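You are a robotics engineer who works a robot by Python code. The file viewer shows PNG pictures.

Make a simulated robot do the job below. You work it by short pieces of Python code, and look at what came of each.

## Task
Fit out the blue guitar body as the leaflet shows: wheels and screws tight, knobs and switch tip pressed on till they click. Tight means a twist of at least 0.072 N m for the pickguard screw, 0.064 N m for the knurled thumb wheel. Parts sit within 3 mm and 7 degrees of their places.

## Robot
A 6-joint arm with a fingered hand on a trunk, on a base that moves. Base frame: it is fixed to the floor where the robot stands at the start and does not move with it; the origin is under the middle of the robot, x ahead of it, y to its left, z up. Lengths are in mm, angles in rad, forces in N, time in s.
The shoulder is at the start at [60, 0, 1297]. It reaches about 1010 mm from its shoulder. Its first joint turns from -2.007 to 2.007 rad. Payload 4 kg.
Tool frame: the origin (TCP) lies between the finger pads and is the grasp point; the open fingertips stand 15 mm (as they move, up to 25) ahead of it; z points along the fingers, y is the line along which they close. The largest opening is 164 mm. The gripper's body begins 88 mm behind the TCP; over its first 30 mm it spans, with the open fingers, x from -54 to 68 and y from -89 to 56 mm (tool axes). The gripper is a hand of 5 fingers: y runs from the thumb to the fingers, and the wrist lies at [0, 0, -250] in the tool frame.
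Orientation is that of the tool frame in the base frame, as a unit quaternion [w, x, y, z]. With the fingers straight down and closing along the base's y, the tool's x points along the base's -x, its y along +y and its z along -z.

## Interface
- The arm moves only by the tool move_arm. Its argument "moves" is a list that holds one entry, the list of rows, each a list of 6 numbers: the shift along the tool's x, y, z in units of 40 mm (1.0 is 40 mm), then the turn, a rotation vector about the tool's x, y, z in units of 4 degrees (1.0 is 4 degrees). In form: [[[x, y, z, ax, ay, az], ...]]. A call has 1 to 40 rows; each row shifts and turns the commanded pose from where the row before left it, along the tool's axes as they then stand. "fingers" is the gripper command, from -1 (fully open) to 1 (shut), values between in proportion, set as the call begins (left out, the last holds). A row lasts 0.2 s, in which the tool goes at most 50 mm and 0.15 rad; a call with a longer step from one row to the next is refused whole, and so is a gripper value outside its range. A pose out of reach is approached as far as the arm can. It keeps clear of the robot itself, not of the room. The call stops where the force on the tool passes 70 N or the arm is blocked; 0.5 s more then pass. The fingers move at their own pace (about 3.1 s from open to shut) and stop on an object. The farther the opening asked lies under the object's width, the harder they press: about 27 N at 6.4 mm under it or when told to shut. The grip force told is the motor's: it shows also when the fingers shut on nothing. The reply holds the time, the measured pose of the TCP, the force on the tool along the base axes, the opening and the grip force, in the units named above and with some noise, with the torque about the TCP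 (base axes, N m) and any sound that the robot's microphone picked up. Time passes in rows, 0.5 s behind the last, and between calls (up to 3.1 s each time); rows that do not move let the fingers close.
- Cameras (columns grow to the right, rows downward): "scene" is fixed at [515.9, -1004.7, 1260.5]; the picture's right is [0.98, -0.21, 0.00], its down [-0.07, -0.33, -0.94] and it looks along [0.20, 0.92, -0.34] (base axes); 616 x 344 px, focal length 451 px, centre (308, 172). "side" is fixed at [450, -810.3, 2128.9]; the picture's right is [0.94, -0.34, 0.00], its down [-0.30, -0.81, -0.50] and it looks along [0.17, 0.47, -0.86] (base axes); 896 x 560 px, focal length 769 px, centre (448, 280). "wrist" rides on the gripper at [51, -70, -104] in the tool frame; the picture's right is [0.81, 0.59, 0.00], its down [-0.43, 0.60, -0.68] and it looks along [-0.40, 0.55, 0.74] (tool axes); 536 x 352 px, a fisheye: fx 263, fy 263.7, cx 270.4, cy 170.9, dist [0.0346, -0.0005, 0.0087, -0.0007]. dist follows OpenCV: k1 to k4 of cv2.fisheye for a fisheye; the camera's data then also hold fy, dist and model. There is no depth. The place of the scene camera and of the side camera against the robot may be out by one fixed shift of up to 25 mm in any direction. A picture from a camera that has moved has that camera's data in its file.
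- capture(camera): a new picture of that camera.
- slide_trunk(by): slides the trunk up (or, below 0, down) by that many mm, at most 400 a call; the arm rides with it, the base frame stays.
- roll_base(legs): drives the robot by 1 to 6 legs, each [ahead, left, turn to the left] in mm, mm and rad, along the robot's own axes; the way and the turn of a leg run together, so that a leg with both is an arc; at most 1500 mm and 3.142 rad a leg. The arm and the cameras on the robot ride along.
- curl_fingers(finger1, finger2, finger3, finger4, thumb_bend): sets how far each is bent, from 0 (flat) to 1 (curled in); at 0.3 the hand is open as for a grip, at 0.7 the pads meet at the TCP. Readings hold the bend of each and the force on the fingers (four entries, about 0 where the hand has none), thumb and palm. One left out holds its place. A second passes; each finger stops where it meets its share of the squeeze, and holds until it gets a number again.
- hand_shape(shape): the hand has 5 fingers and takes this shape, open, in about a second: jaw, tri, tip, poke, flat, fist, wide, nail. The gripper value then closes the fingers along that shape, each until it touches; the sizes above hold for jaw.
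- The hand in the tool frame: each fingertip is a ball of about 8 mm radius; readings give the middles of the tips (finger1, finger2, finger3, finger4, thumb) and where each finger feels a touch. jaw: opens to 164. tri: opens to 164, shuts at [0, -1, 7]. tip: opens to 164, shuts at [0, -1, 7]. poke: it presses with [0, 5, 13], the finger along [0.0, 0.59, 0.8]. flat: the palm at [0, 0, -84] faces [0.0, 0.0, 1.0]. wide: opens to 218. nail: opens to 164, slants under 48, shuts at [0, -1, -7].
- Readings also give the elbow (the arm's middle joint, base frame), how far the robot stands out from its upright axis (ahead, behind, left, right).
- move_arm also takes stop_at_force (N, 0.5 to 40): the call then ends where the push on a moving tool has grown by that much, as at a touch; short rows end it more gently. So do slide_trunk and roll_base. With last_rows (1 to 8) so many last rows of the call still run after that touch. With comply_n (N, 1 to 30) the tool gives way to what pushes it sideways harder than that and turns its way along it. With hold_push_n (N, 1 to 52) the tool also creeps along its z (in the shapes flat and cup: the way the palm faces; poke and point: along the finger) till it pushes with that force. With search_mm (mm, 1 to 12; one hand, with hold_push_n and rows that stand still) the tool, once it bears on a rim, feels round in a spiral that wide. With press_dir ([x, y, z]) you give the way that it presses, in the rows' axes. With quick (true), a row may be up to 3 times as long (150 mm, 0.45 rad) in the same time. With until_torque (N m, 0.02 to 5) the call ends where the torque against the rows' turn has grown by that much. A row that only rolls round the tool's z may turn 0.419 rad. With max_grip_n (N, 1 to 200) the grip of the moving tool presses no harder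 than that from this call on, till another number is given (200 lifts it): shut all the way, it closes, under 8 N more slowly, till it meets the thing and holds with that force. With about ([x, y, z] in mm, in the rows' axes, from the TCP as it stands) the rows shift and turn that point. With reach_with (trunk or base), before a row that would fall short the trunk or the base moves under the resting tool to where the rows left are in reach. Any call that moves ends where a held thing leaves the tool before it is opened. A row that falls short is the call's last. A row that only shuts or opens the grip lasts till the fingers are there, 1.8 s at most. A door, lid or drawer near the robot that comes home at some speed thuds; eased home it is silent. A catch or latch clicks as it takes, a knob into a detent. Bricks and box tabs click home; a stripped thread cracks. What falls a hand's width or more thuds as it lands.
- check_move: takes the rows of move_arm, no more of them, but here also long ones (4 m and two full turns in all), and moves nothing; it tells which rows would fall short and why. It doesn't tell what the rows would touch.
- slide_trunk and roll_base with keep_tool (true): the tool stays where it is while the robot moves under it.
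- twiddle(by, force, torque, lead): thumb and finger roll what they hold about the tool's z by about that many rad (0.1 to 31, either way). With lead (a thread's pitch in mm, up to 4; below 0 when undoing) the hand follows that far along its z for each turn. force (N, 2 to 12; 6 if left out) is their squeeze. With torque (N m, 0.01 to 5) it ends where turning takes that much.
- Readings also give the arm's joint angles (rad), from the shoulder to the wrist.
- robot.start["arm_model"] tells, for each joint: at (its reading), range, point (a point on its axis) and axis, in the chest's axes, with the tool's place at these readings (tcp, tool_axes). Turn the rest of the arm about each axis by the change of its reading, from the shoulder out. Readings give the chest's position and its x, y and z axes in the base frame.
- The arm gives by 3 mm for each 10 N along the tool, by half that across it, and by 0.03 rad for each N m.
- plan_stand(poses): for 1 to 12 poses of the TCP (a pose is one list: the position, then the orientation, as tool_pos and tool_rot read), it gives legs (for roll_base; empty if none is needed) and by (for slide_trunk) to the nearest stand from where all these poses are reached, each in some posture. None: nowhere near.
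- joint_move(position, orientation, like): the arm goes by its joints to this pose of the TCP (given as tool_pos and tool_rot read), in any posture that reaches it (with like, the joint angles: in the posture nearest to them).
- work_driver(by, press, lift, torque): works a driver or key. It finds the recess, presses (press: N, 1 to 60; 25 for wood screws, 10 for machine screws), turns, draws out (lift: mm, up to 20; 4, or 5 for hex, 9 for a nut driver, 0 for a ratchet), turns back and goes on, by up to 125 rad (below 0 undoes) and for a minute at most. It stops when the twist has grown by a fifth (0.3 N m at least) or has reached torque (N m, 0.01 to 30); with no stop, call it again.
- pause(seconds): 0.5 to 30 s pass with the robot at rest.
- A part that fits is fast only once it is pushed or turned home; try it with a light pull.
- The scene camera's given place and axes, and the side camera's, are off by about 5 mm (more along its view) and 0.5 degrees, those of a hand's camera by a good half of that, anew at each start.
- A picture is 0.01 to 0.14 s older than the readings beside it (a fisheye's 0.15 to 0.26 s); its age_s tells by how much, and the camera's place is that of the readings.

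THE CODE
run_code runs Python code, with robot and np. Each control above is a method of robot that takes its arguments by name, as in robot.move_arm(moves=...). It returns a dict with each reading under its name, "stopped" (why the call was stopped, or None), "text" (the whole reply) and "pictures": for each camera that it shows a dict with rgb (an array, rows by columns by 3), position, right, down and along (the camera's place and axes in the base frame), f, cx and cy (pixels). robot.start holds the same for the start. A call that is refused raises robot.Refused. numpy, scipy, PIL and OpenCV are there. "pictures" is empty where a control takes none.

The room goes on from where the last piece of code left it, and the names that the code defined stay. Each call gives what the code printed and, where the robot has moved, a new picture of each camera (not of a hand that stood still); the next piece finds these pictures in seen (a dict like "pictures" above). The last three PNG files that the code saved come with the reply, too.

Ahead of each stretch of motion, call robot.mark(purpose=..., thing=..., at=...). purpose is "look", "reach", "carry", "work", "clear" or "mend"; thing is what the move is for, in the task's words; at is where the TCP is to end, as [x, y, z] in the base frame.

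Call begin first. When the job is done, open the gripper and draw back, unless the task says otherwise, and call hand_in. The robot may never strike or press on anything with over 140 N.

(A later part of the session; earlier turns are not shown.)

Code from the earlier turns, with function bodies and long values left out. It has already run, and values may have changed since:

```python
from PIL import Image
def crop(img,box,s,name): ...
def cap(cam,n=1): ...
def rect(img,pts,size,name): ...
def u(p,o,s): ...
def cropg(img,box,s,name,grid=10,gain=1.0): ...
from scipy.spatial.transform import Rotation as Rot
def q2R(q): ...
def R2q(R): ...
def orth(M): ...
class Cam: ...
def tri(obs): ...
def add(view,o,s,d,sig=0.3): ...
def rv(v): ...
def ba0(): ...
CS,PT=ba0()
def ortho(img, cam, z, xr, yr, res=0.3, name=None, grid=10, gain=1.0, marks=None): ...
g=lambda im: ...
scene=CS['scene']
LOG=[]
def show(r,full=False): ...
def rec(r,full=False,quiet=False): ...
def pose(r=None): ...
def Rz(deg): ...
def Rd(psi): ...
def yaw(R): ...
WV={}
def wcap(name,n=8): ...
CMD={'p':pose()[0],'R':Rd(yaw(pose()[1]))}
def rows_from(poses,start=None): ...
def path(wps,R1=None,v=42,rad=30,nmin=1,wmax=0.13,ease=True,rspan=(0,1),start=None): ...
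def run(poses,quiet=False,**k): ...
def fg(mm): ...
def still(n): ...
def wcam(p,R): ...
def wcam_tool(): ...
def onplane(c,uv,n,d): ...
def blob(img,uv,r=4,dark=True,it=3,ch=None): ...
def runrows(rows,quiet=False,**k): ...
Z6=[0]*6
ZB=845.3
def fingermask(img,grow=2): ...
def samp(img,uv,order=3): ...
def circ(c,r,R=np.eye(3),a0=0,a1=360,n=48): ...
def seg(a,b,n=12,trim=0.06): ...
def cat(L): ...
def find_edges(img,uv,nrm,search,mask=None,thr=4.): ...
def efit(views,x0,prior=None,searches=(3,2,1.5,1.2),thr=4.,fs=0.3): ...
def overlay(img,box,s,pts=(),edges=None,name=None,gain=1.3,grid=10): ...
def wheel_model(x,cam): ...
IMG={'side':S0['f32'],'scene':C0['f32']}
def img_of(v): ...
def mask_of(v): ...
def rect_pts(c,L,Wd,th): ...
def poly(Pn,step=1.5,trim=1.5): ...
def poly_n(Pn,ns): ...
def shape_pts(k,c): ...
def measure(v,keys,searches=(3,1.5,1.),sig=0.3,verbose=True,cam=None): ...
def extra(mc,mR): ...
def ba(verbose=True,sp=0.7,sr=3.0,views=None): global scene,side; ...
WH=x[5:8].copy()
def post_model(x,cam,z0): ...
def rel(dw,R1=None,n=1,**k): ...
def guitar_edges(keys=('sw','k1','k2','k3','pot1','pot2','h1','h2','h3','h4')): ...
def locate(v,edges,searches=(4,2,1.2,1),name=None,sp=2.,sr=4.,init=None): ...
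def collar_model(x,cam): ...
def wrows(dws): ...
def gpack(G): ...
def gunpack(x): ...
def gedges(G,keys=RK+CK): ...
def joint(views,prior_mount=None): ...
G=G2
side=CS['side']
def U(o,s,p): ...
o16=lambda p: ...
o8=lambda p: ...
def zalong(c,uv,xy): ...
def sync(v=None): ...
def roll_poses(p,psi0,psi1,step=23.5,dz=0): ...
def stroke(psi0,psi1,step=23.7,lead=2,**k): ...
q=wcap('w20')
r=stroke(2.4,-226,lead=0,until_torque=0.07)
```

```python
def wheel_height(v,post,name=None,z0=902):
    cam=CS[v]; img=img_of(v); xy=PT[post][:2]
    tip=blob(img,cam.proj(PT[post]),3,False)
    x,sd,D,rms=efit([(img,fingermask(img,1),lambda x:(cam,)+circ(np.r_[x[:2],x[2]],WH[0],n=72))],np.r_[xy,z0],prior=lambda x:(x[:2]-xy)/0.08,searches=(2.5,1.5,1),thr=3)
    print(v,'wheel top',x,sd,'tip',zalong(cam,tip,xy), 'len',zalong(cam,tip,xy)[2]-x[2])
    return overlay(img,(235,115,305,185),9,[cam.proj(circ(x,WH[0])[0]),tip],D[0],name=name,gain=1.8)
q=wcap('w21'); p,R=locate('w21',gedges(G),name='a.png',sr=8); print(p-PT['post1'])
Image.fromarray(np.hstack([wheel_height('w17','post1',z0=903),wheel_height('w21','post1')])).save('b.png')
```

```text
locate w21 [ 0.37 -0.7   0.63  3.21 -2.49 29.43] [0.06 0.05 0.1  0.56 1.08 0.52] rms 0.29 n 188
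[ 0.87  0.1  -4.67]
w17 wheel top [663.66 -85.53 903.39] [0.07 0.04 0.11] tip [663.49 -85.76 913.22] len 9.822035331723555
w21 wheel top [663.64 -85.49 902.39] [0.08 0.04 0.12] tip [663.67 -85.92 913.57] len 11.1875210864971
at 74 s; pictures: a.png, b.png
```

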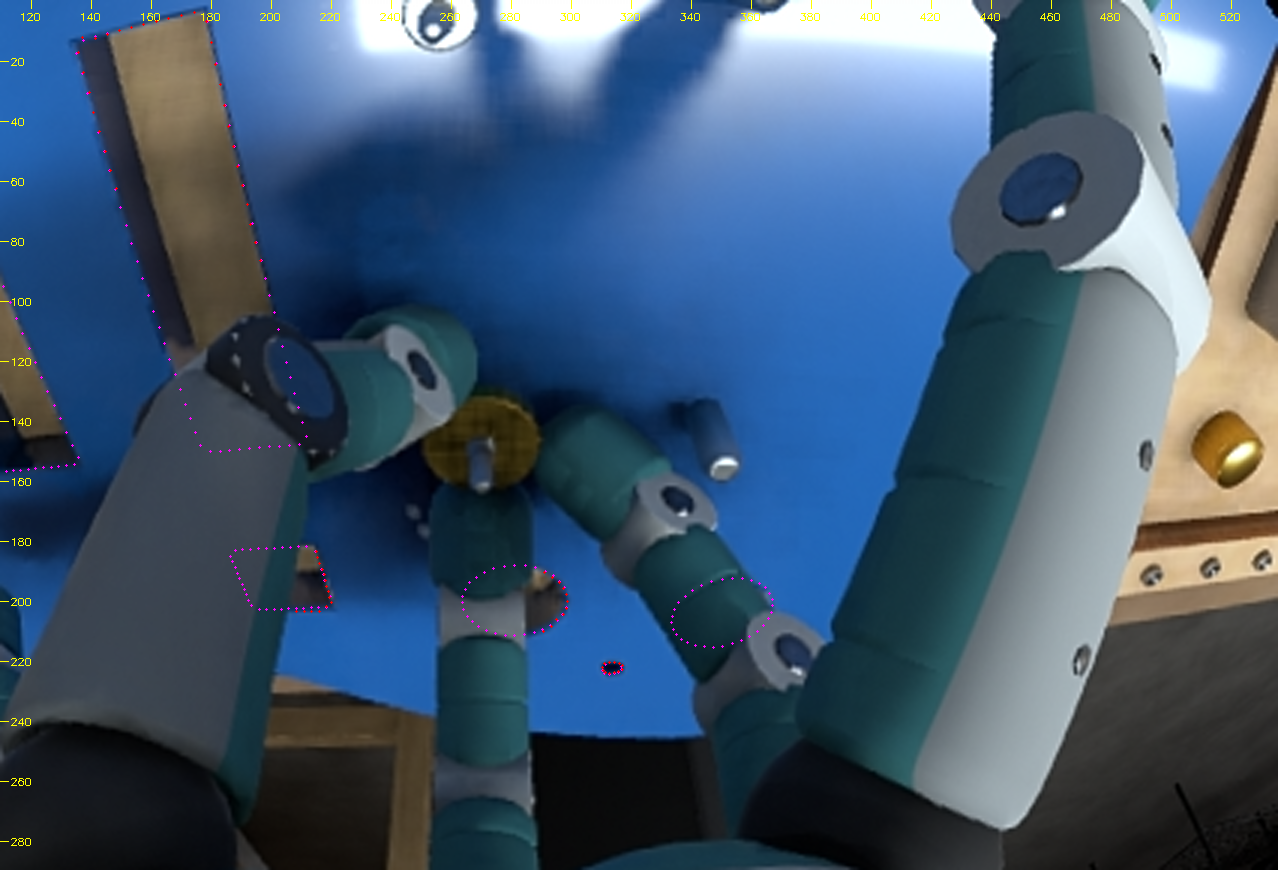

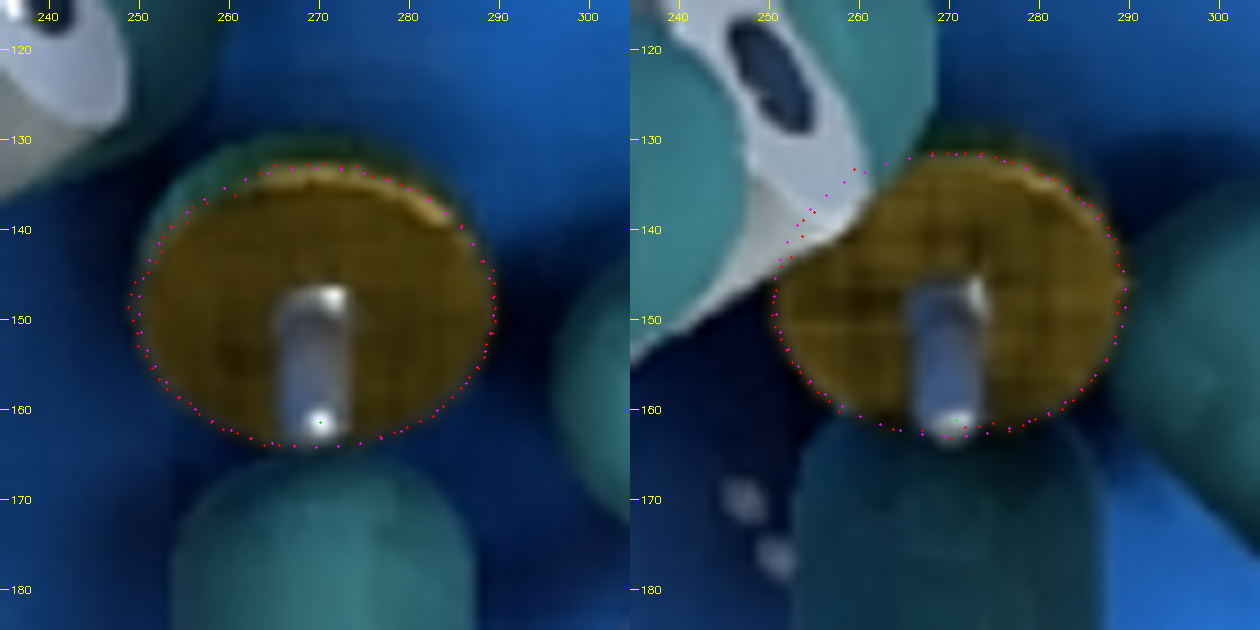

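```python
def windback(psi0,psi1,dw=(0,0,0),open_=27):
    n=int(np.ceil(abs(psi1-psi0)/23.7)); a=(psi0-psi1)/n/4
    rows=[Z6,list(Rd(psi0).T@np.array(dw,float)/40)+[0,0,0]]+[[0,0,0,0,0,a]]*n
    r=robot.move_arm(moves=[[[float(x) for x in w] for w in rows]],fingers=fg(open_),until_torque=0.15); rec(r); CMD['R']=Rd(psi1)
    print('  yaw',round(yaw(pose()[1]),1),r['shape'],r['fingertips'],r['finger forces']); return r
def grip3(b=0.7):
    r=rec(robot.curl_fingers(finger1=0,finger2=b,finger3=b,finger4=0,thumb_bend=b)); print('  ',r['fingertips'],r['finger forces']); return r
r=windback(-226,104,(-0.5,0,0.9))
if not r['stopped']:
    r=grip3()
    r=stroke(104,-226,lead=0,until_torque=0.07)
q=wcap('w22'); p,R=locate('w22',gedges(G),sr=12,init=(pose()[0],Rz(1.5)@pose()[1])); print(p-PT['post1'])
wheel_height('w22','post1','b.png',901.5);
```

```text
{'t': 78.9, 'tool_pos': [662.5, -85.1, 909.4], 'tool_rot': [-0.004, 0.791, -0.612, 0.002], 'wrist_force': [0.2, 0.1, -0.1], 'wrist_torque': [0.0, -0.02, -0.02], 'finger_gap': 26.7, 'finger_force': 0.0, 'stopped': None}
   >> ["joints allow a turn about the tool's z of: [5.934, 0.0]"]
  yaw 104.5 tip [[111.9, -36.3, -10.6], [12.4, 18.7, 7.7], [-12.2, 17.1, 7.0], [-112.9, -37.3, -10.6], [0.4, -21.8, 7.1]] [0.1, 0.0, 0.0, 0.0, 0.0, 0.1]
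{'t': 80.2, 'tool_pos': [664.1, -84.6, 909.8], 'tool_rot': [-0.005, 0.789, -0.615, 0.002], 'wrist_force': [2.1, 0.2, 2.8], 'wrist_torque': [0.01, -0.01, -0.01], 'finger_gap': 100.8, 'finger_force': 2.5, 'stopped': None}
   >> ['mean force: [0.53, 0.19, 0.48]', 'touch: [-, [5.9, 8.9, 7.8], [-5.0, 9.5, 7.8], -, [-1.2, -9.4, 9.2]]']
   [[111.9, -36.3, -10.6], [11.4, 13.8, 8.2], [-9.7, 14.6, 8.2], [-113.7, -37.2, -12.1], [-0.4, -15.7, 9.4]] [0.0, 0.6, 1.0, 0.1, 2.8, 0.1]
{'t': 83.6, 'tool_pos': [665.7, -82.5, 908.4], 'tool_rot': [-0.004, 0.92, -0.393, 0.005], 'wrist_force': [0.8, 2.5, 0.4], 'wrist_torque': [0.02, -0.01, 0.03], 'finger_gap': 100.9, 'finger_force': 4.2, 'stopped': None}
   >> ['touch: [-, [5.0, 10.9, 7.9], [-7.1, 10.0, 8.7], -, [0.3, -8.7, 8.5]]', "joints allow a turn about the tool's z of: [0.175, -5.76]"]
  yaw 133.7 j7 2.845 [[111.9, -36.3, -10.6], [10.3, 14.5, 9.1], [-11.1, 15.4, 8.5], [-113.7, -37.2, -12.1], [-0.1, -14.1, 8.4]] [0.0, 1.4, 2.0, 0.0, 5.6, 0.0]
locate w22 [-0.05 -1.85  0.3   4.19  2.12  3.31] [0.06 0.06 0.09 0.53 1.1  0.51] rms 0.22 n 188
[ 2.05  1.15 -4.4 ]
w22 wheel top [663.6  -85.35 901.22] [0.08 0.05 0.12] tip [663.6  -85.49 913.09] len 11.869795631693478
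at 84 s; pictures: scene, wrist, side, b.png
```

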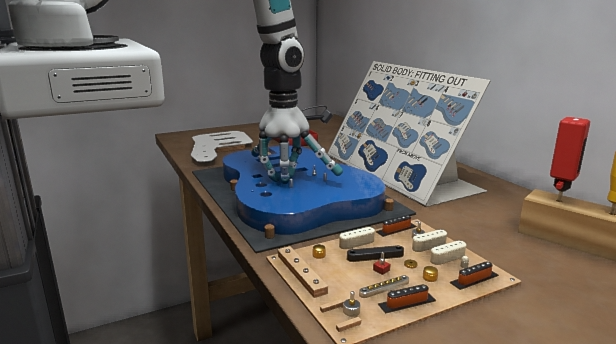

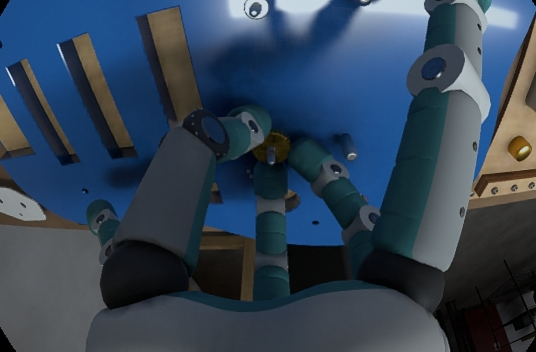

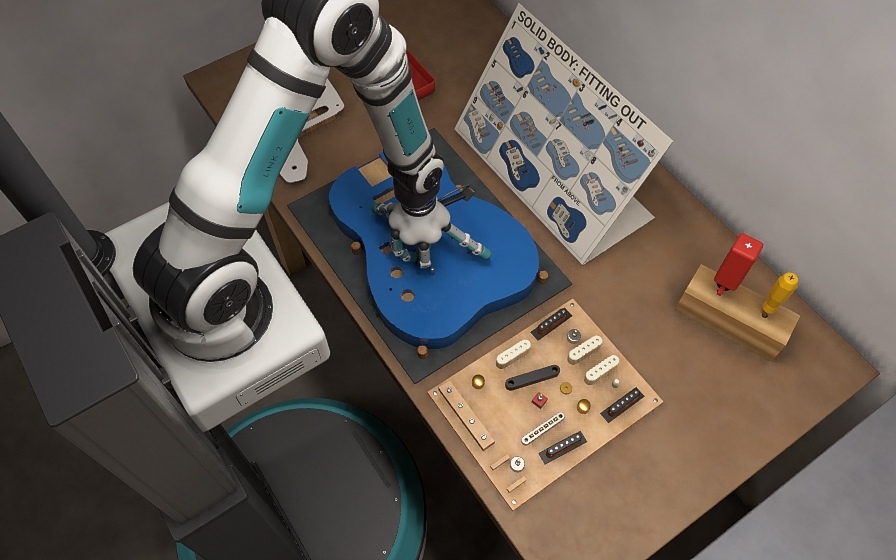

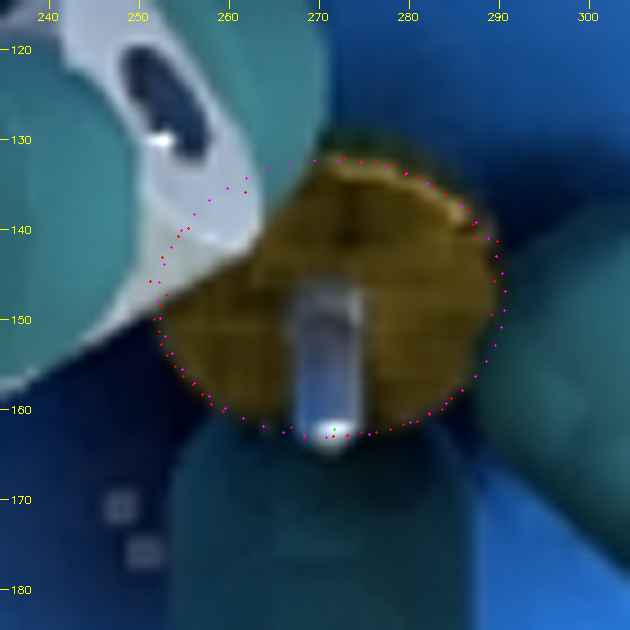

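```python
def tiltfix():
    R=pose()[1]; w=Rot.from_matrix(R.T@Rd(yaw(R))).as_rotvec(); w[2]=0; return np.degrees(w)/4
def windback(psi0,psi1,dw=(0,0,0),open_=27,fix=True):
    n=int(np.ceil(abs(psi1-psi0)/23.7)); a=(psi0-psi1)/n/4
    rows=[Z6,list(Rd(psi0).T@np.array(dw,float)/40)+list(tiltfix()*(0.8 if fix else 0))]+[[0,0,0,0,0,a]]*n
    r=robot.move_arm(moves=[[[float(x) for x in w] for w in rows]],fingers=fg(open_),until_torque=0.15,max_grip_n=GRIP); rec(r); CMD['R']=Rd(psi1)
    print('  yaw',round(yaw(pose()[1]),1),r['shape'],r['fingertips'],r['finger forces']); return r
GRIP=9
r=windback(-226,104,(-0.5,-0.3,-0.4))
if not r['stopped']:
    r=grip3()
    r=stroke(104,-226,lead=0,until_torque=0.07)
q=wcap('w23'); p,R=locate('w23',gedges(G),sr=20); print(p-PT['post1'])
wheel_height('w23','post1','b.png',900.5);
```

```text
{'t': 87.4, 'tool_pos': [663.0, -85.5, 910.1], 'tool_rot': [0.002, 0.791, -0.612, -0.002], 'wrist_force': [-0.2, 0.1, 0.2], 'wrist_torque': [0.01, -0.05, 0.0], 'finger_gap': 28.2, 'finger_force': 0.0, 'stopped': None}
   >> ["joints allow a turn about the tool's z of: [5.934, 0.0]"]
  yaw 104.5 tip [[113.4, -35.2, -10.4], [13.3, 18.0, 6.8], [-13.0, 17.9, 7.5], [-110.8, -36.1, -8.2], [0.2, -22.5, 6.2]] [0.0, 0.1, 0.0, 0.1, 0.0, 0.1]
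{'t': 88.7, 'tool_pos': [662.2, -85.7, 909.8], 'tool_rot': [0.001, 0.789, -0.614, -0.002], 'wrist_force': [3.1, 0.9, 3.1], 'wrist_torque': [0.02, -0.03, 0.0], 'finger_gap': 108.1, 'finger_force': 3.8, 'stopped': None}
   >> ['mean force: [1.12, 0.26, 0.73]', 'touch: [-, [5.6, 9.2, 8.9], [-5.1, 9.4, 8.2], -, [0.6, -10.2, 9.0]]']
   [[117.9, -38.7, -16.0], [9.8, 14.9, 7.4], [-10.2, 14.1, 7.0], [-107.9, -34.7, -6.2], [-0.1, -16.5, 9.7]] [0.1, 1.4, 1.5, 0.0, 4.8, 0.0]
{'t': 92.3, 'tool_pos': [663.4, -83.6, 909.4], 'tool_rot': [0.0, 0.97, -0.243, -0.003], 'wrist_force': [-0.1, 3.9, 1.5], 'wrist_torque': [0.0, -0.03, 0.06], 'finger_gap': 108.8, 'finger_force': 5.7, 'stopped': 'stopped in row 14: the torque grew by the amount asked; the commanded pose is now the measured one'}
   >> ['touch: [-, [8.2, 9.0, 9.1], [-5.4, 11.0, 11.0], -, [0.5, -9.6, 8.7]]', "joints allow a turn about the tool's z of: [0.524, -5.411]", 'stopped in row 14: the torque grew by the amount asked; the commanded pose is now the measured one']
  yaw 151.9 j7 2.503 [[119.4, -39.5, -17.0], [11.1, 15.3, 8.8], [-7.7, 15.1, 9.7], [-107.9, -34.7, -6.2], [0.1, -15.3, 9.4]] [0.0, 1.9, 2.2, 0.0, 7.3, 0.1]
locate w23 [ -0.11  -0.16  -0.42   4.56   0.23 -25.98] [0.15 0.06 0.09 0.52 1.48 0.65] rms 0.26 n 147
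[-0.31  1.74 -4.12]
w23 wheel top [663.57 -85.37 901.49] [0.08 0.06 0.14] tip [663.22 -84.66 911.57] len 10.080937793987232
at 92 s; pictures: scene, wrist, side, b.png
```

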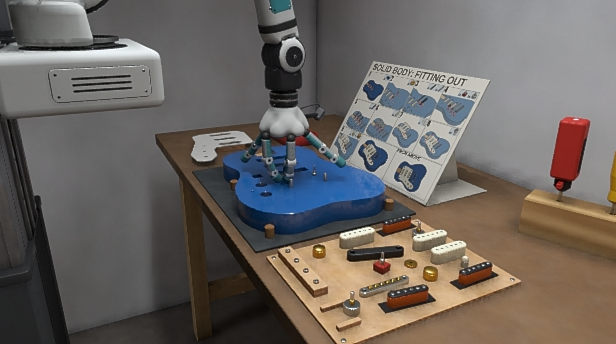

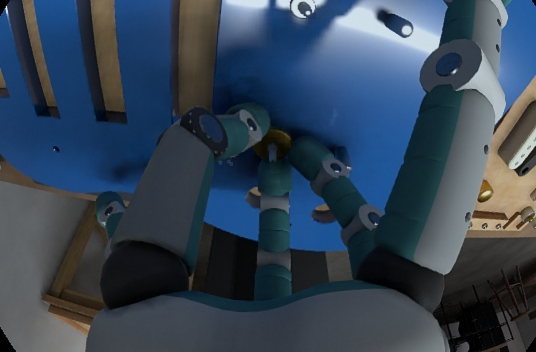

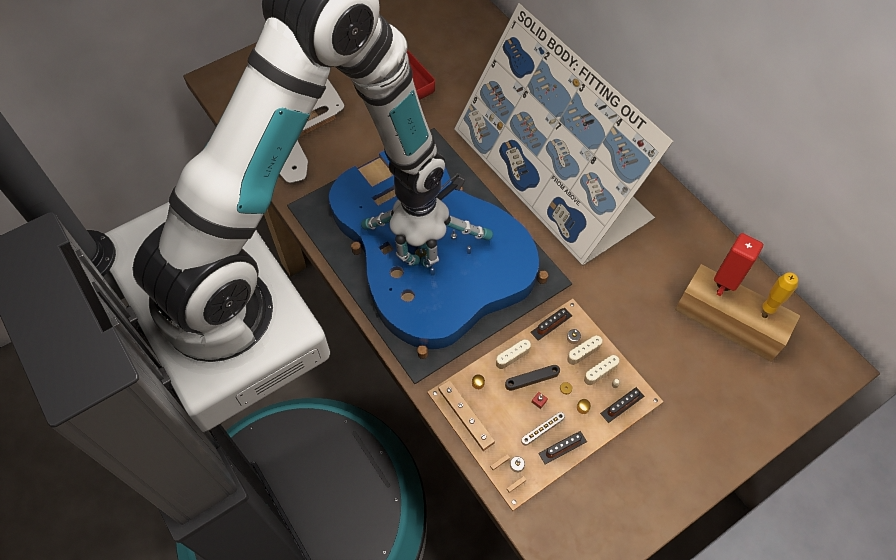

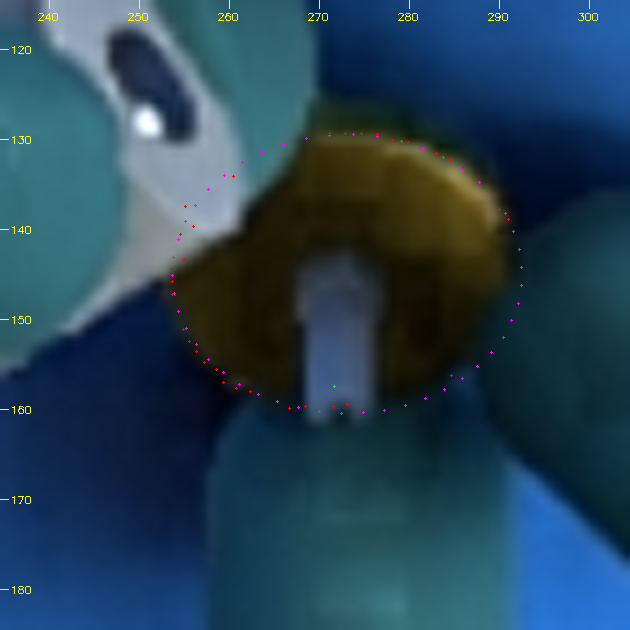

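```python
r=rec(robot.pause(seconds=0.5),True)
q=wcap('w24',16); p,R=locate('w24',gedges(G),sr=10); print(p-PT['post1'])
ims=[]
for v in ('w17','w21','w22','w24'):
    c=CS[v]; u0=c.proj(np.r_[PT['post1'][:2],905]); b=(int(u0[0])-24,int(u0[1])-30,int(u0[0])+24,int(u0[1])+24)
    ims.append(overlay(WV[v]['f32'],b,7,[c.proj(circ(PT['post1']-[0,0,.5],2.0,n=12)[0]),c.proj(circ(np.r_[PT['post1'][:2],900],WH[0],n=40)[0])],gain=2.2))
Image.fromarray(np.hstack(ims)).save('a.png')
C=cap('scene',8)
overlay(C['f32'],(262,160,306,195),18,[scene.proj([np.r_[PT['post1'][:2],z] for z in (890.1,895.5,900,913.1)])],name='b.png',gain=1.8);
```

```text
t: 92.8
tool_pos: [663.3, -83.5, 909.4]
tool_rot: [0.0, 0.97, -0.243, -0.003]
wrist_force: [0.7, 3.3, 1.2]
mean force: [0.28, 3.31, 0.28]
wrist_torque: [0.01, -0.02, 0.08]
finger_gap: 108.8
finger_force: 5.8
shape: fingers
bend: [0.0, 0.64, 0.64, 0.09, 0.69]
finger forces: [0.1, 2.1, 2.5, 0.0, 7.1, 0.0]
fingertips: [[119.4, -39.5, -17.0], [11.1, 15.3, 8.8], [-7.7, 15.1, 9.7], [-108.0, -34.8, -6.5], [0.1, -15.3, 9.4]]
touch: [-, [7.6, 9.0, 9.0], [-7.0, 9.7, 11.1], -, [0.5, -10.4, 9.2]]
joint angles: [-0.216, 0.686, 0.0, 2.231, 0.024, 0.229, 2.506]
elbow: [548.0, -144.5, 1543.0]
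trunk travel left (down, up): [-825.0, 165.0]
robot x, y, heading: [265.0, -274.9, 0.251]
stands out: [560.0, 309.0, 317.0, 308.0]
chest position: [265.7, -270.1, 1297.1]
chest axes: [[0.969, 0.2469, -0.0015], [-0.2469, 0.969, -0.0015], [0.0011, 0.0018, 1.0]]
locate w24 [-0.2   0.03 -0.43  3.5   0.41 -4.01] [0.13 0.05 0.09 0.54 1.4  0.59] rms 0.24 n 145
[-0.5   2.03 -4.13]
at 93 s; pictures: scene, wrist, side, a.png, b.png
```

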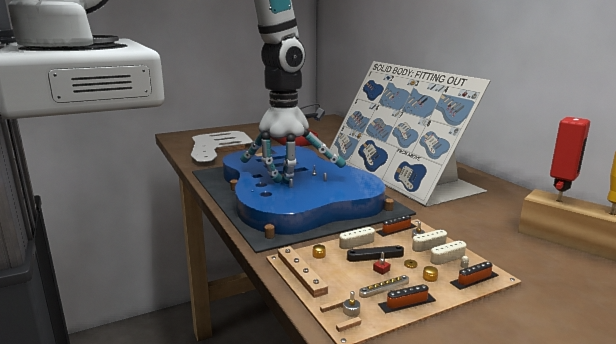

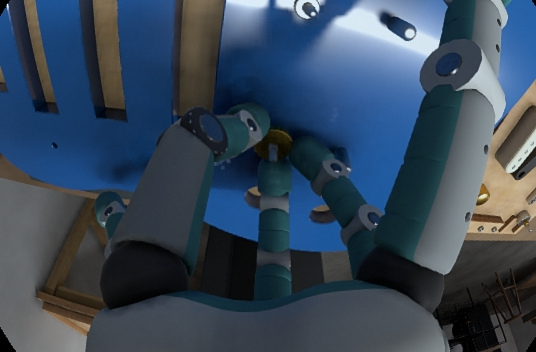

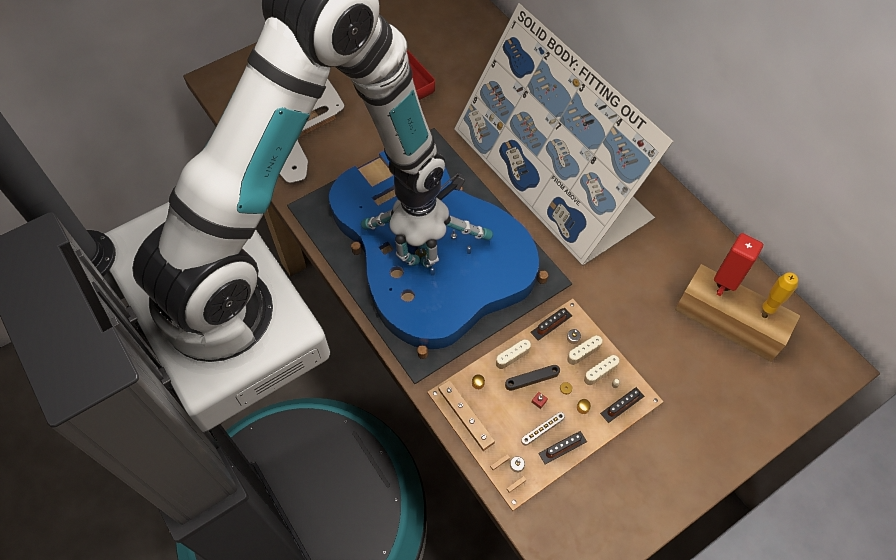

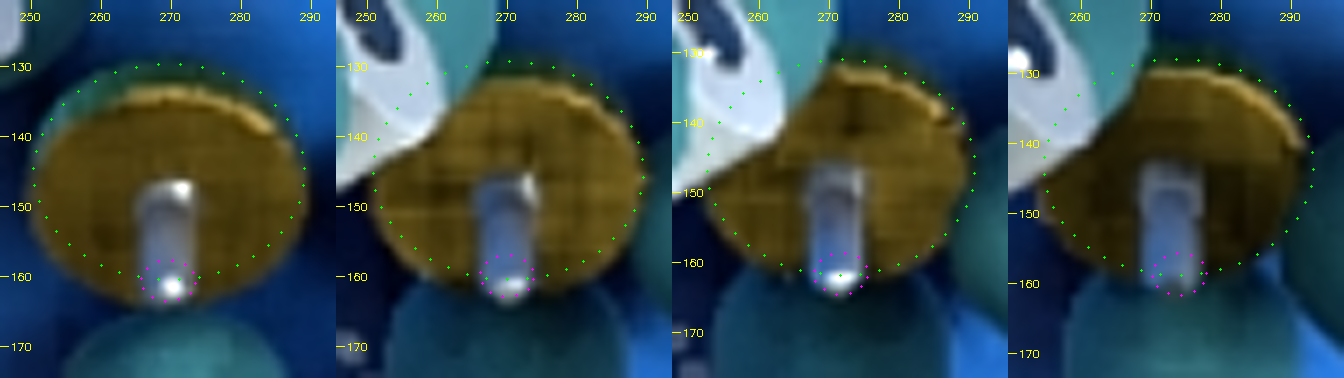

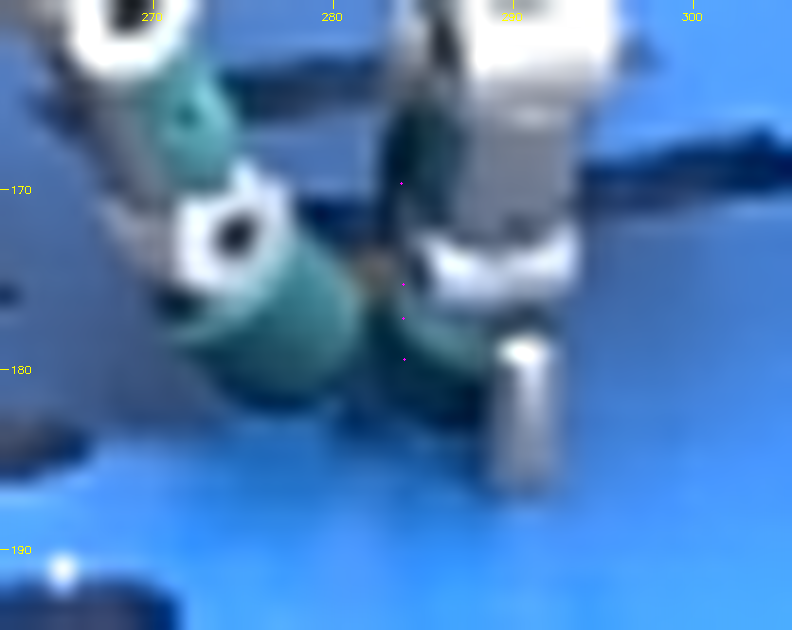

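```python
r=robot.move_arm(moves=[[Z6]],max_grip_n=15); rec(r,quiet=True)
r=grip3()
CMD['R']=Rd(yaw(pose()[1]))
def tq(n=3):
    return np.array([LOG[-1]['wrist_torque'][2]])
r=robot.move_arm(moves=[[[0,0,0,0,0,0.5]]*12],until_torque=0.045); rec(r); print(yaw(pose()[1]),r['fingertips'],r['finger forces'])
r=rec(robot.pause(seconds=0.5))
```

```text
{'t': 94.0, 'tool_pos': [664.2, -82.6, 910.4], 'tool_rot': [0.001, 0.97, -0.243, -0.002], 'wrist_force': [0.4, 6.7, 3.6], 'wrist_torque': [-0.07, 0.02, 0.08], 'finger_gap': 108.8, 'finger_force': 14.6, 'stopped': None}
   >> ['mean force: [-0.03, 3.63, 2.46]', 'touch: [-, [10.0, 12.3, 13.7], [-7.2, 10.8, 12.2], -, [1.7, -9.0, 8.8]]']
   [[119.4, -39.5, -17.0], [10.3, 16.3, 10.8], [-9.4, 15.0, 10.7], [-107.6, -35.2, -5.7], [-0.2, -13.4, 9.3]] [0.0, 7.4, 5.2, 0.1, 15.1, 0.0]
{'t': 96.7, 'tool_pos': [665.1, -81.9, 912.5], 'tool_rot': [-0.003, 0.898, -0.44, 0.001], 'wrist_force': [4.7, 2.2, 10.3], 'wrist_torque': [0.09, -0.06, 0.06], 'finger_gap': 110.2, 'finger_force': 10.8, 'stopped': None}
   >> ['touch: [-, [8.3, 10.5, 10.9], [-3.9, 12.5, 11.3], -, [0.6, -7.0, 13.7]]', "joints allow a turn about the tool's z of: [0.0, -5.934]"]
127.79219846677208 [[119.4, -39.5, -17.0], [11.4, 15.3, 10.9], [-8.2, 17.3, 11.8], [-107.6, -35.2, -5.7], [0.0, -5.6, 6.0]] [0.1, 2.8, 2.3, 0.1, 16.9, 0.0]
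{'t': 97.2, 'tool_pos': [665.1, -81.9, 912.6], 'tool_rot': [-0.003, 0.898, -0.44, 0.001], 'wrist_force': [5.0, 2.0, 10.9], 'wrist_torque': [0.07, -0.13, 0.07], 'finger_gap': 110.2, 'finger_force': 10.1, 'stopped': None}
   >> ['mean force: [4.36, 1.72, 9.88]', 'touch: [-, [7.7, 9.9, 11.5], [-3.9, 12.0, 10.8], -, [0.4, -6.6, 12.7]]']
at 97 s; pictures: scene, wrist, side
```

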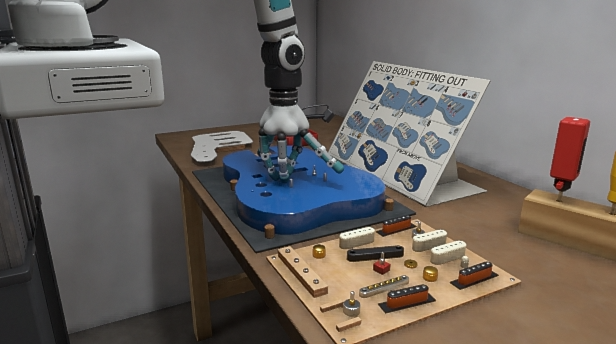

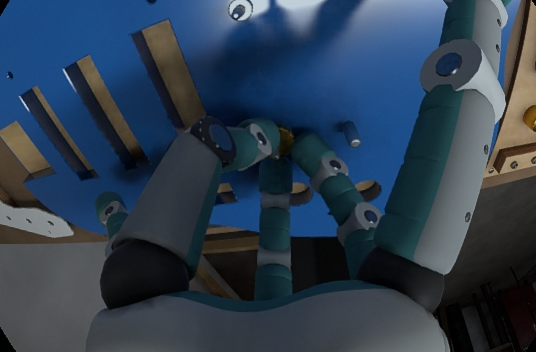

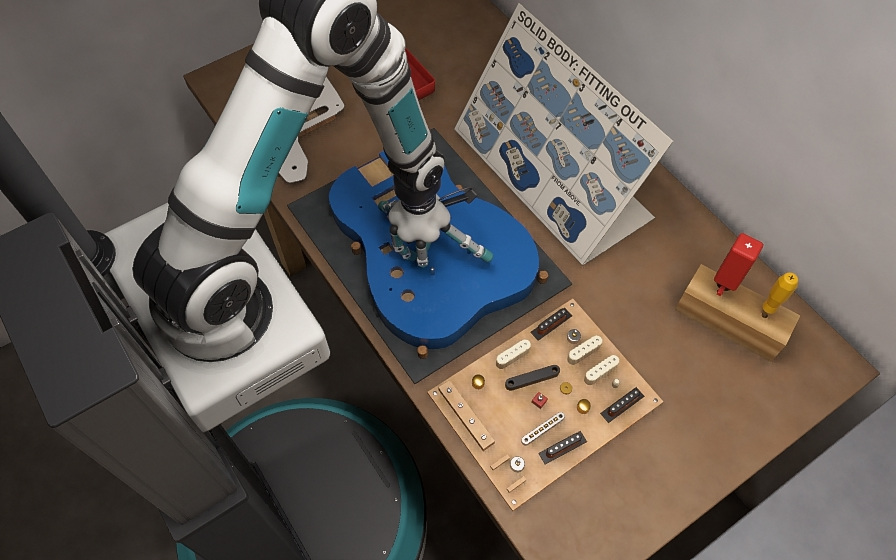

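```python
GRIP=12
r=windback(-232,-40,(0.3,-1.6,0),open_=28)
r=runrows([[0,0,2.6/40,0,0,0],Z6]); CMD['R']=Rd(-40)
q=wcap('w25'); p,R=locate('w25',gedges(G),sr=10); print(p-PT['post1'],p)
wheel_height('w25','post1','b.png',901);
```

```text
{'t': 100.9, 'tool_pos': [664.0, -85.3, 907.9], 'tool_rot': [-0.003, 0.34, 0.941, -0.003], 'wrist_force': [-0.1, 0.5, -0.2], 'wrist_torque': [0.02, -0.01, 0.05], 'finger_gap': 27.7, 'finger_force': 0.0, 'stopped': None}
   >> ["joints allow a turn about the tool's z of: [3.316, -2.618]"]
  yaw -39.7 tip [[113.0, -36.8, -10.8], [12.3, 18.2, 6.5], [-12.7, 17.5, 6.3], [-111.0, -35.6, -9.1], [0.4, -22.5, 7.3]] [0.0, 0.0, 0.1, 0.0, 0.0, 0.0]
{'t': 101.4, 'tool_pos': [663.8, -85.9, 907.0], 'tool_rot': [-0.004, 0.341, 0.94, -0.003], 'wrist_force': [0.3, -0.2, 0.6], 'wrist_torque': [0.01, 0.02, 0.01], 'finger_gap': 27.7, 'finger_force': 0.0, 'stopped': None}
   >> ["joints allow a turn about the tool's z of: [3.491, -2.618]"]
   tips [[113.0, -36.8, -10.8], [12.3, 18.2, 6.5], [-12.7, 17.5, 6.3], [-111.0, -35.6, -9.1], [0.4, -22.5, 7.3]] ff [0.0, 0.1, 0.0, 0.0, 0.1, 0.0] tilt [-0.17  0.55  0.12]
locate w25 [ 0.78  0.02  1.31  0.84 -2.67  0.45] [0.04 0.03 0.07 0.7  0.92 0.41] rms 0.25 n 145
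[ 0.98 -0.38 -4.79] [664.58 -85.88 908.31]
w25 wheel top [663.54 -85.32 901.58] [0.07 0.04 0.11] tip [663.6  -85.51 913.32] len 11.74205852989769
at 101 s; pictures: scene, wrist, side, b.png
```

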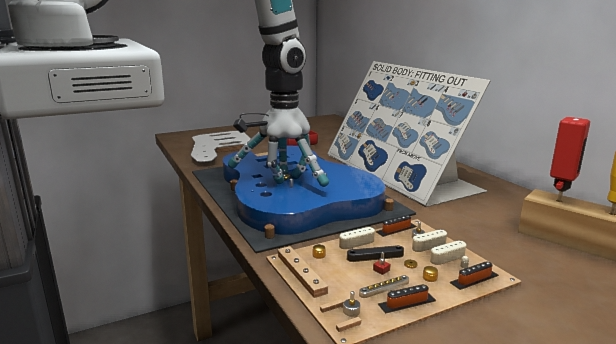

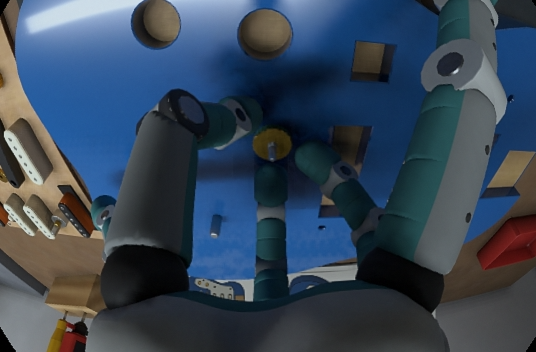

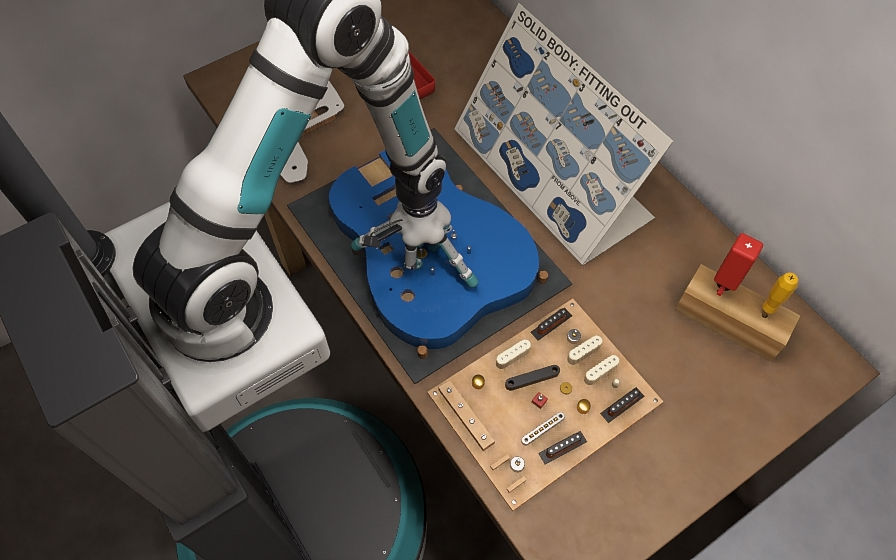

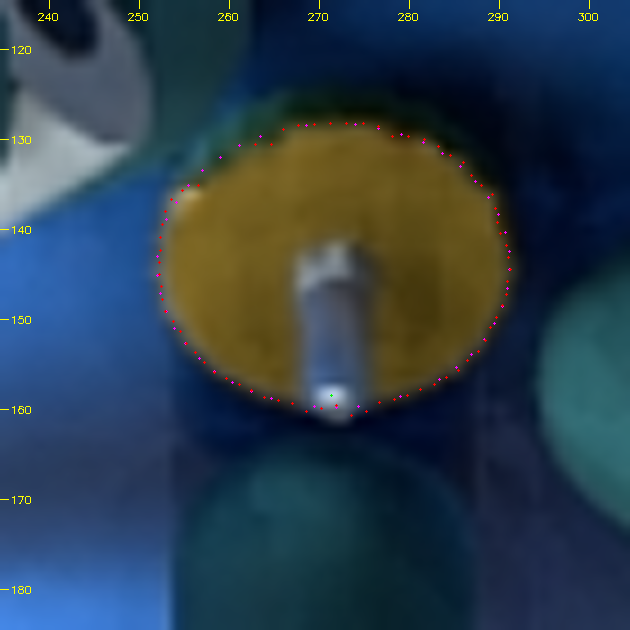

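```python
r=runrows(wrows([[-0.6,0.2,-1.0]]+[[0,0,0]]*4),fingers=1,max_grip_n=12)
r=robot.move_arm(moves=[[[0,0,0,0,0,0.75]]*30],until_torque=0.1); rec(r); print(yaw(pose()[1]),r['fingertips'],r['finger forces'])
CMD['R']=Rd(yaw(pose()[1]))
```

```text
{'t': 102.9, 'tool_pos': [664.7, -86.1, 905.0], 'tool_rot': [-0.003, 0.343, 0.939, -0.002], 'wrist_force': [-0.9, 0.1, -0.6], 'wrist_torque': [0.04, -0.01, -0.06], 'finger_gap': 18.1, 'finger_force': 12.3, 'stopped': None}
   >> ['mean force: [0.13, 0.79, 1.18]', 'touch: [-, [7.4, 9.3, 6.5], [-6.6, 9.5, 7.3], -, [-0.6, -10.5, 4.9]]', "joints allow a turn about the tool's z of: [3.491, -2.618]"]
   tips [[102.1, -33.1, -1.9], [10.1, 13.9, 6.2], [-10.0, 13.1, 5.8], [-97.1, -31.6, 2.7], [-0.2, -15.0, 6.4]] ff [0.0, 7.3, 7.7, 0.0, 10.4, 0.1] tilt [-0.1   0.4  -0.13]
{'t': 105.2, 'tool_pos': [662.9, -85.7, 904.9], 'tool_rot': [-0.003, 0.514, 0.858, -0.005], 'wrist_force': [-0.5, 0.8, 0.3], 'wrist_torque': [-0.01, 0.0, 0.12], 'finger_gap': 18.1, 'finger_force': 11.9, 'stopped': 'stopped in row 8: the torque grew by the amount asked; the commanded pose is now the measured one'}
   >> ['touch: [-, [6.9, 9.1, 7.5], [-5.4, 9.8, 5.8], -, [1.7, -9.8, 6.7]]', "joints allow a turn about the tool's z of: [2.967, -2.967]", 'stopped in row 8: the torque grew by the amount asked; the commanded pose is now the measured one']
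-61.84891537148659 [[88.8, -28.9, 4.7], [12.0, 12.0, 6.4], [-8.1, 13.3, 5.4], [-97.1, -31.6, 2.7], [-0.2, -15.0, 6.4]] [0.0, 8.4, 6.6, 0.0, 10.8, 0.0]
at 105 s; pictures: scene, wrist, side
```

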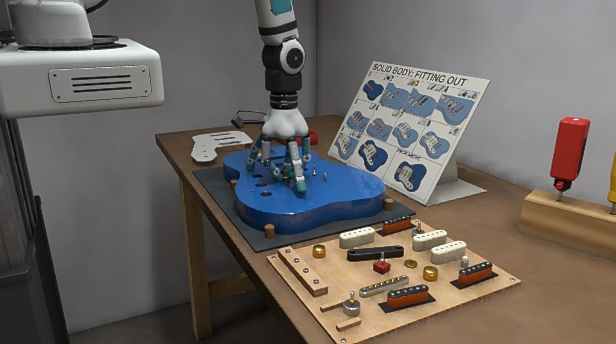

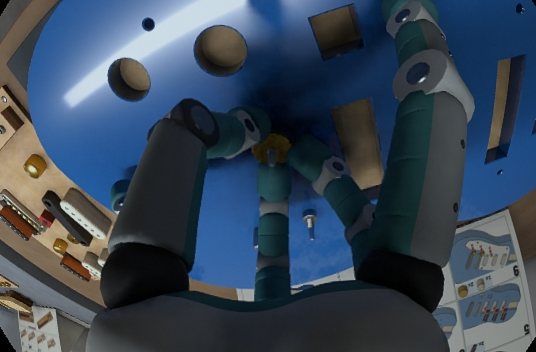

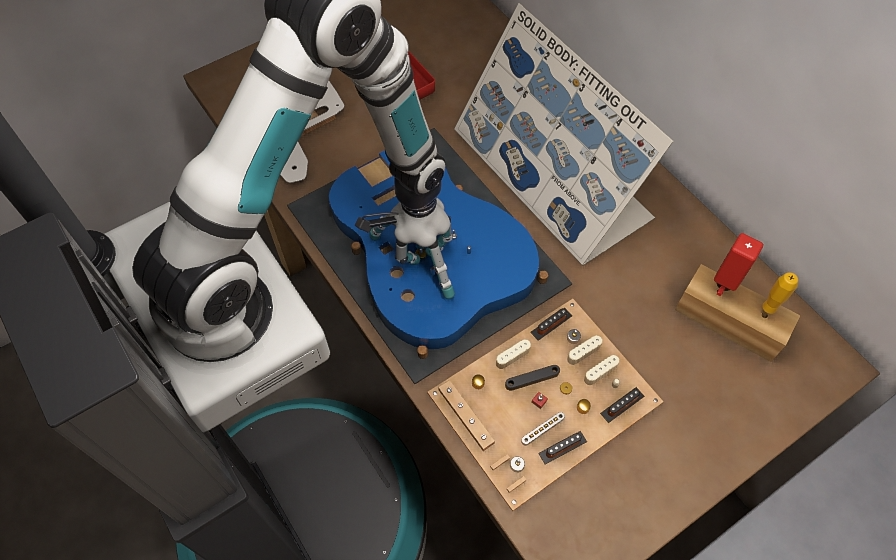

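```python
Sx=cap('side',8); Cx=cap('scene',8); IMG['side2']=Sx['f32']; IMG['scene2']=Cx['f32']; CS['side2']=side; CS['scene2']=scene
sB=lambda p:(side,U((420,290),5,p)); cA=lambda p:(scene,U((260,205),5,p)); w1p=lambda p:(CS['w1'],U((100,0),4,p))
for k,obs in dict(potN=[sB((494,848)),cA((462,435))],potF=[sB((778,204)),cA((796,83))],tip=[sB((984,456)),cA((1025,262)),w1p((374,272))],knobN=[sB((293,453)),cA((296,210)),w1p((926,256))],knobF=[sB((820,576)),cA((853,321)),w1p((499,164))]).items():
    X=tri(obs); PT[k]=X; print(k,X,[c.proj(X)-u_ for c,u_ in obs])
PT['swl']=np.array([766,-411.7,878.])
for k in ['whB','tp1','tp2','br1','br2','pA1','pA2','pB1','pB2','pC1','pC2','c11','c12','c21','c22','c31','c32','s1','s2','s3','s4']: print(k,PT[k])
ortho(Sx['f32'],side,ZB,(580,980),(-580,-230),0.33,'a.png',20,marks=[PT[k] for k in ['potN','potF','tip','knobN','knobF','swl','whB']]);
```

```text
potN [ 687.44 -502.66  877.94] [array([ 0.01, -0.  ]), array([-0.01,  0.  ])]
potF [ 873.14 -321.83  879.79] [array([ 0.03, -0.  ]), array([-0.03,  0.  ])]
tip [ 904.8  -429.35  863.1 ] [array([-0.12,  0.2 ]), array([ 0.17, -0.04]), array([0.09, 0.19])]
knobN [ 679.45 -344.96  862.44] [array([ 0.37, -0.06]), array([0.16, 0.19]), array([0.55, 0.08])]
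knobF [ 832.9  -449.47  862.49] [array([ 0.18, -0.04]), array([-0.15,  0.02]), array([ 0.  , -0.04])]
whB [ 821.37 -405.35  849.78]
tp1 [ 731.51 -366.82  859.17]
tp2 [ 813.58 -369.7   859.18]
br1 [ 717.04 -469.18  854.65]
br2 [ 789.13 -450.64  854.68]
pA1 [ 746.31 -504.42  867.14]
pA2 [ 798.   -497.42  867.13]
pB1 [ 875.63 -473.62  867.16]
pB2 [ 926.25 -460.1   867.15]
pC1 [ 823.91 -287.74  867.15]
pC2 [ 873.96 -272.7   867.15]
c11 [ 731.99 -322.06  868.15]
c12 [ 782.62 -309.62  868.14]
c21 [ 855.77 -358.26  868.16]
c22 [ 906.73 -346.42  868.15]
c31 [ 867.46 -404.23  868.17]
c32 [ 917.91 -391.27  868.15]
s1 [ 625.02 -342.96  861.39]
s2 [ 633.41 -375.99  861.37]
s3 [ 642.   -408.76  861.37]
s4 [ 650.8  -441.89  861.37]
at 105 s; pictures: a.png
```

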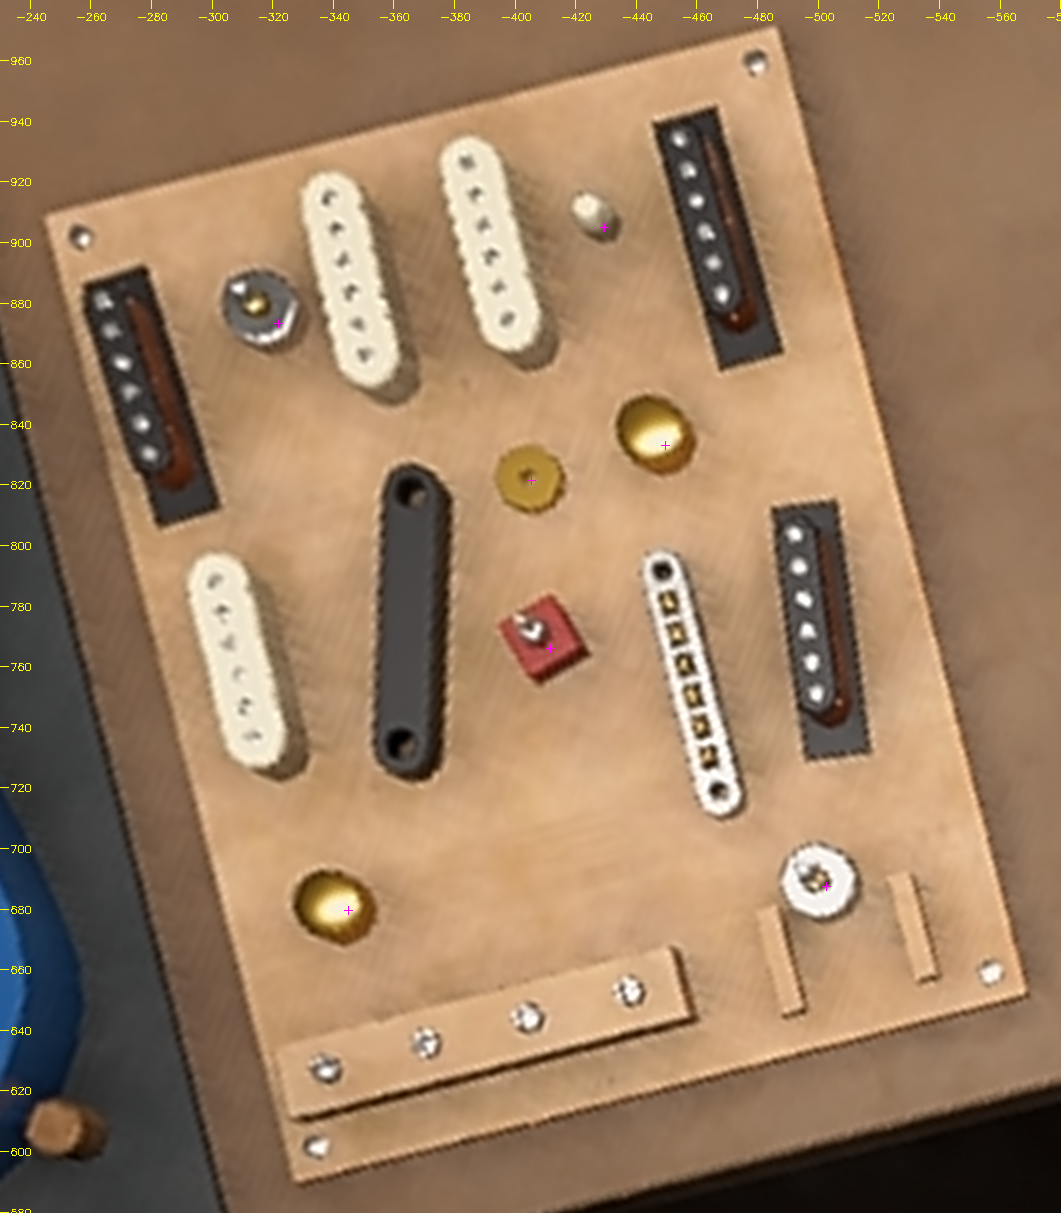

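```python
OB={}
def cap2(a,b,r,top): return (np.array(a[:2],float),np.array(b[:2],float),r,top)
for k in 'ABC':
    a,b=PT['p%s1'%k],PT['p%s2'%k]; e=(b-a)/np.linalg.norm(b-a); OB['pick'+k]=[cap2(a,b,8,868),cap2(a-e*7,b+e*7,12,848)]
for k in '123': OB['cover'+k]=[cap2(PT['c%s1'%k],PT['c%s2'%k],10.5,869)]
OB['tail']=[cap2(PT['tp1'],PT['tp2'],11,860)]; OB['bridge']=[cap2(PT['br1'],PT['br2'],7.5,857.5)]
OB['switch']=[cap2(PT['swl'],PT['swl'],13.5,858),cap2(PT['swl'],PT['swl'],3.5,879)]
for k in ('potN','potF'): OB[k]=[cap2(PT[k],PT[k],12.5,859),cap2(PT[k],PT[k],4,880)]
for k in ('knobN','knobF'): OB[k]=[cap2(PT[k],PT[k],11.5,864)]
OB['tip']=[cap2(PT['tip'],PT['tip'],6,864)]
OB['strip']=[cap2((624,-337),(652,-448),13,861.5)]
OB['rails']=[cap2((646,-492),(678,-484),4.5,852),cap2((658,-537),(689,-529),4.5,852)]
OB['pegs']=[cap2(PT['pegc'],PT['pegc'],9,868),cap2(PT['pegf'],PT['pegf'],9,868)]
OB['body']=[cap2((645,-170),(645,-170),89,890),cap2((650,-165),(790,-150),73,890),cap2((650,-165),(620,60),70,890)]
def hand_spheres(shape,rt,close_to=None):
    S_=[]
    def chain(ang,pts):
        d=np.array([np.sin(np.radians(ang)),np.cos(np.radians(ang))])
        for (r0,z0,a0),(r1,z1,a1) in zip(pts[:-1],pts[1:]):
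            for t in np.linspace(0,1,5): S_.append([*(d*(r0+(r1-r0)*t)),z0+(z1-z0)*t,a0+(a1-a0)*t])
    for i,ang in enumerate((180,36,-36)):
        r=rt[0] if (np.ndim(rt) and i==0) else (rt[1] if np.ndim(rt) else rt)
        if shape=='nail': chain(ang,[(r,-7,8.5),(r+10,-12,10.5),(r+21,-17,10),(r+39,-43,10),(50,-85,11)])
        else: chain(ang,[(r,7,8.5),(r+5,-2,10.5),(r+11,-13,10),(r+22,-42,10),(50,-85,11)])
    for ang in (108,-108):
        chain(ang,[(117,-9,9),(112,-16,10.5),(85,-48,10),(55,-88,10)]); chain(ang,[(107,-2,9),(103,-10,10.5),(82,-46,10)])
        chain(ang,[(98,3,9),(95,-6,10.5),(79,-45,10)]) if shape!='nail' else None
    return np.array(S_)
def clearance(p,psi,shape,rt,skip=(),det=False):
    S_=hand_spheres(shape,rt); X=np.array(p)+S_[:,:3]@Rd(psi).T; best=(1e9,None,None)
    for k,L in OB.items():
        if k in skip: continue
        for a,b,r,top in L:
            e=b-a; t=np.clip(((X[:,:2]-a)@e)/(e@e+1e-9),0,1); d=np.linalg.norm(X[:,:2]-a-t[:,None]*e,axis=1)-r
            dz=X[:,2]-top; dd=np.where(dz>0,np.hypot(np.maximum(d,0),dz),d)-S_[:,3]; j=dd.argmin()
            if dd[j]<best[0]: best=(dd[j],k,'spare' if np.hypot(*S_[j,:2])>75 else 'pinch')
    return best
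def scan(p,shape,rt,skip=(),rng=range(-200,100,4)):
    out=[(psi,)+clearance(p,psi,shape,rt,skip) for psi in rng]
    print('; '.join('%d:%.0f %s/%s'%(o[0],o[1],o[2],o[3][0]) for o in out if o[1]>-2.5))
scan(np.r_[PT['whB'][:2],ZB],'nail',22.5,rng=range(-220,140,3))
print('tip shape'); scan(np.r_[PT['whB'][:2],ZB+15],'tip',22.5)
```

```text
tip shape
at 105 s; pictures: none, as the robot has not moved
```

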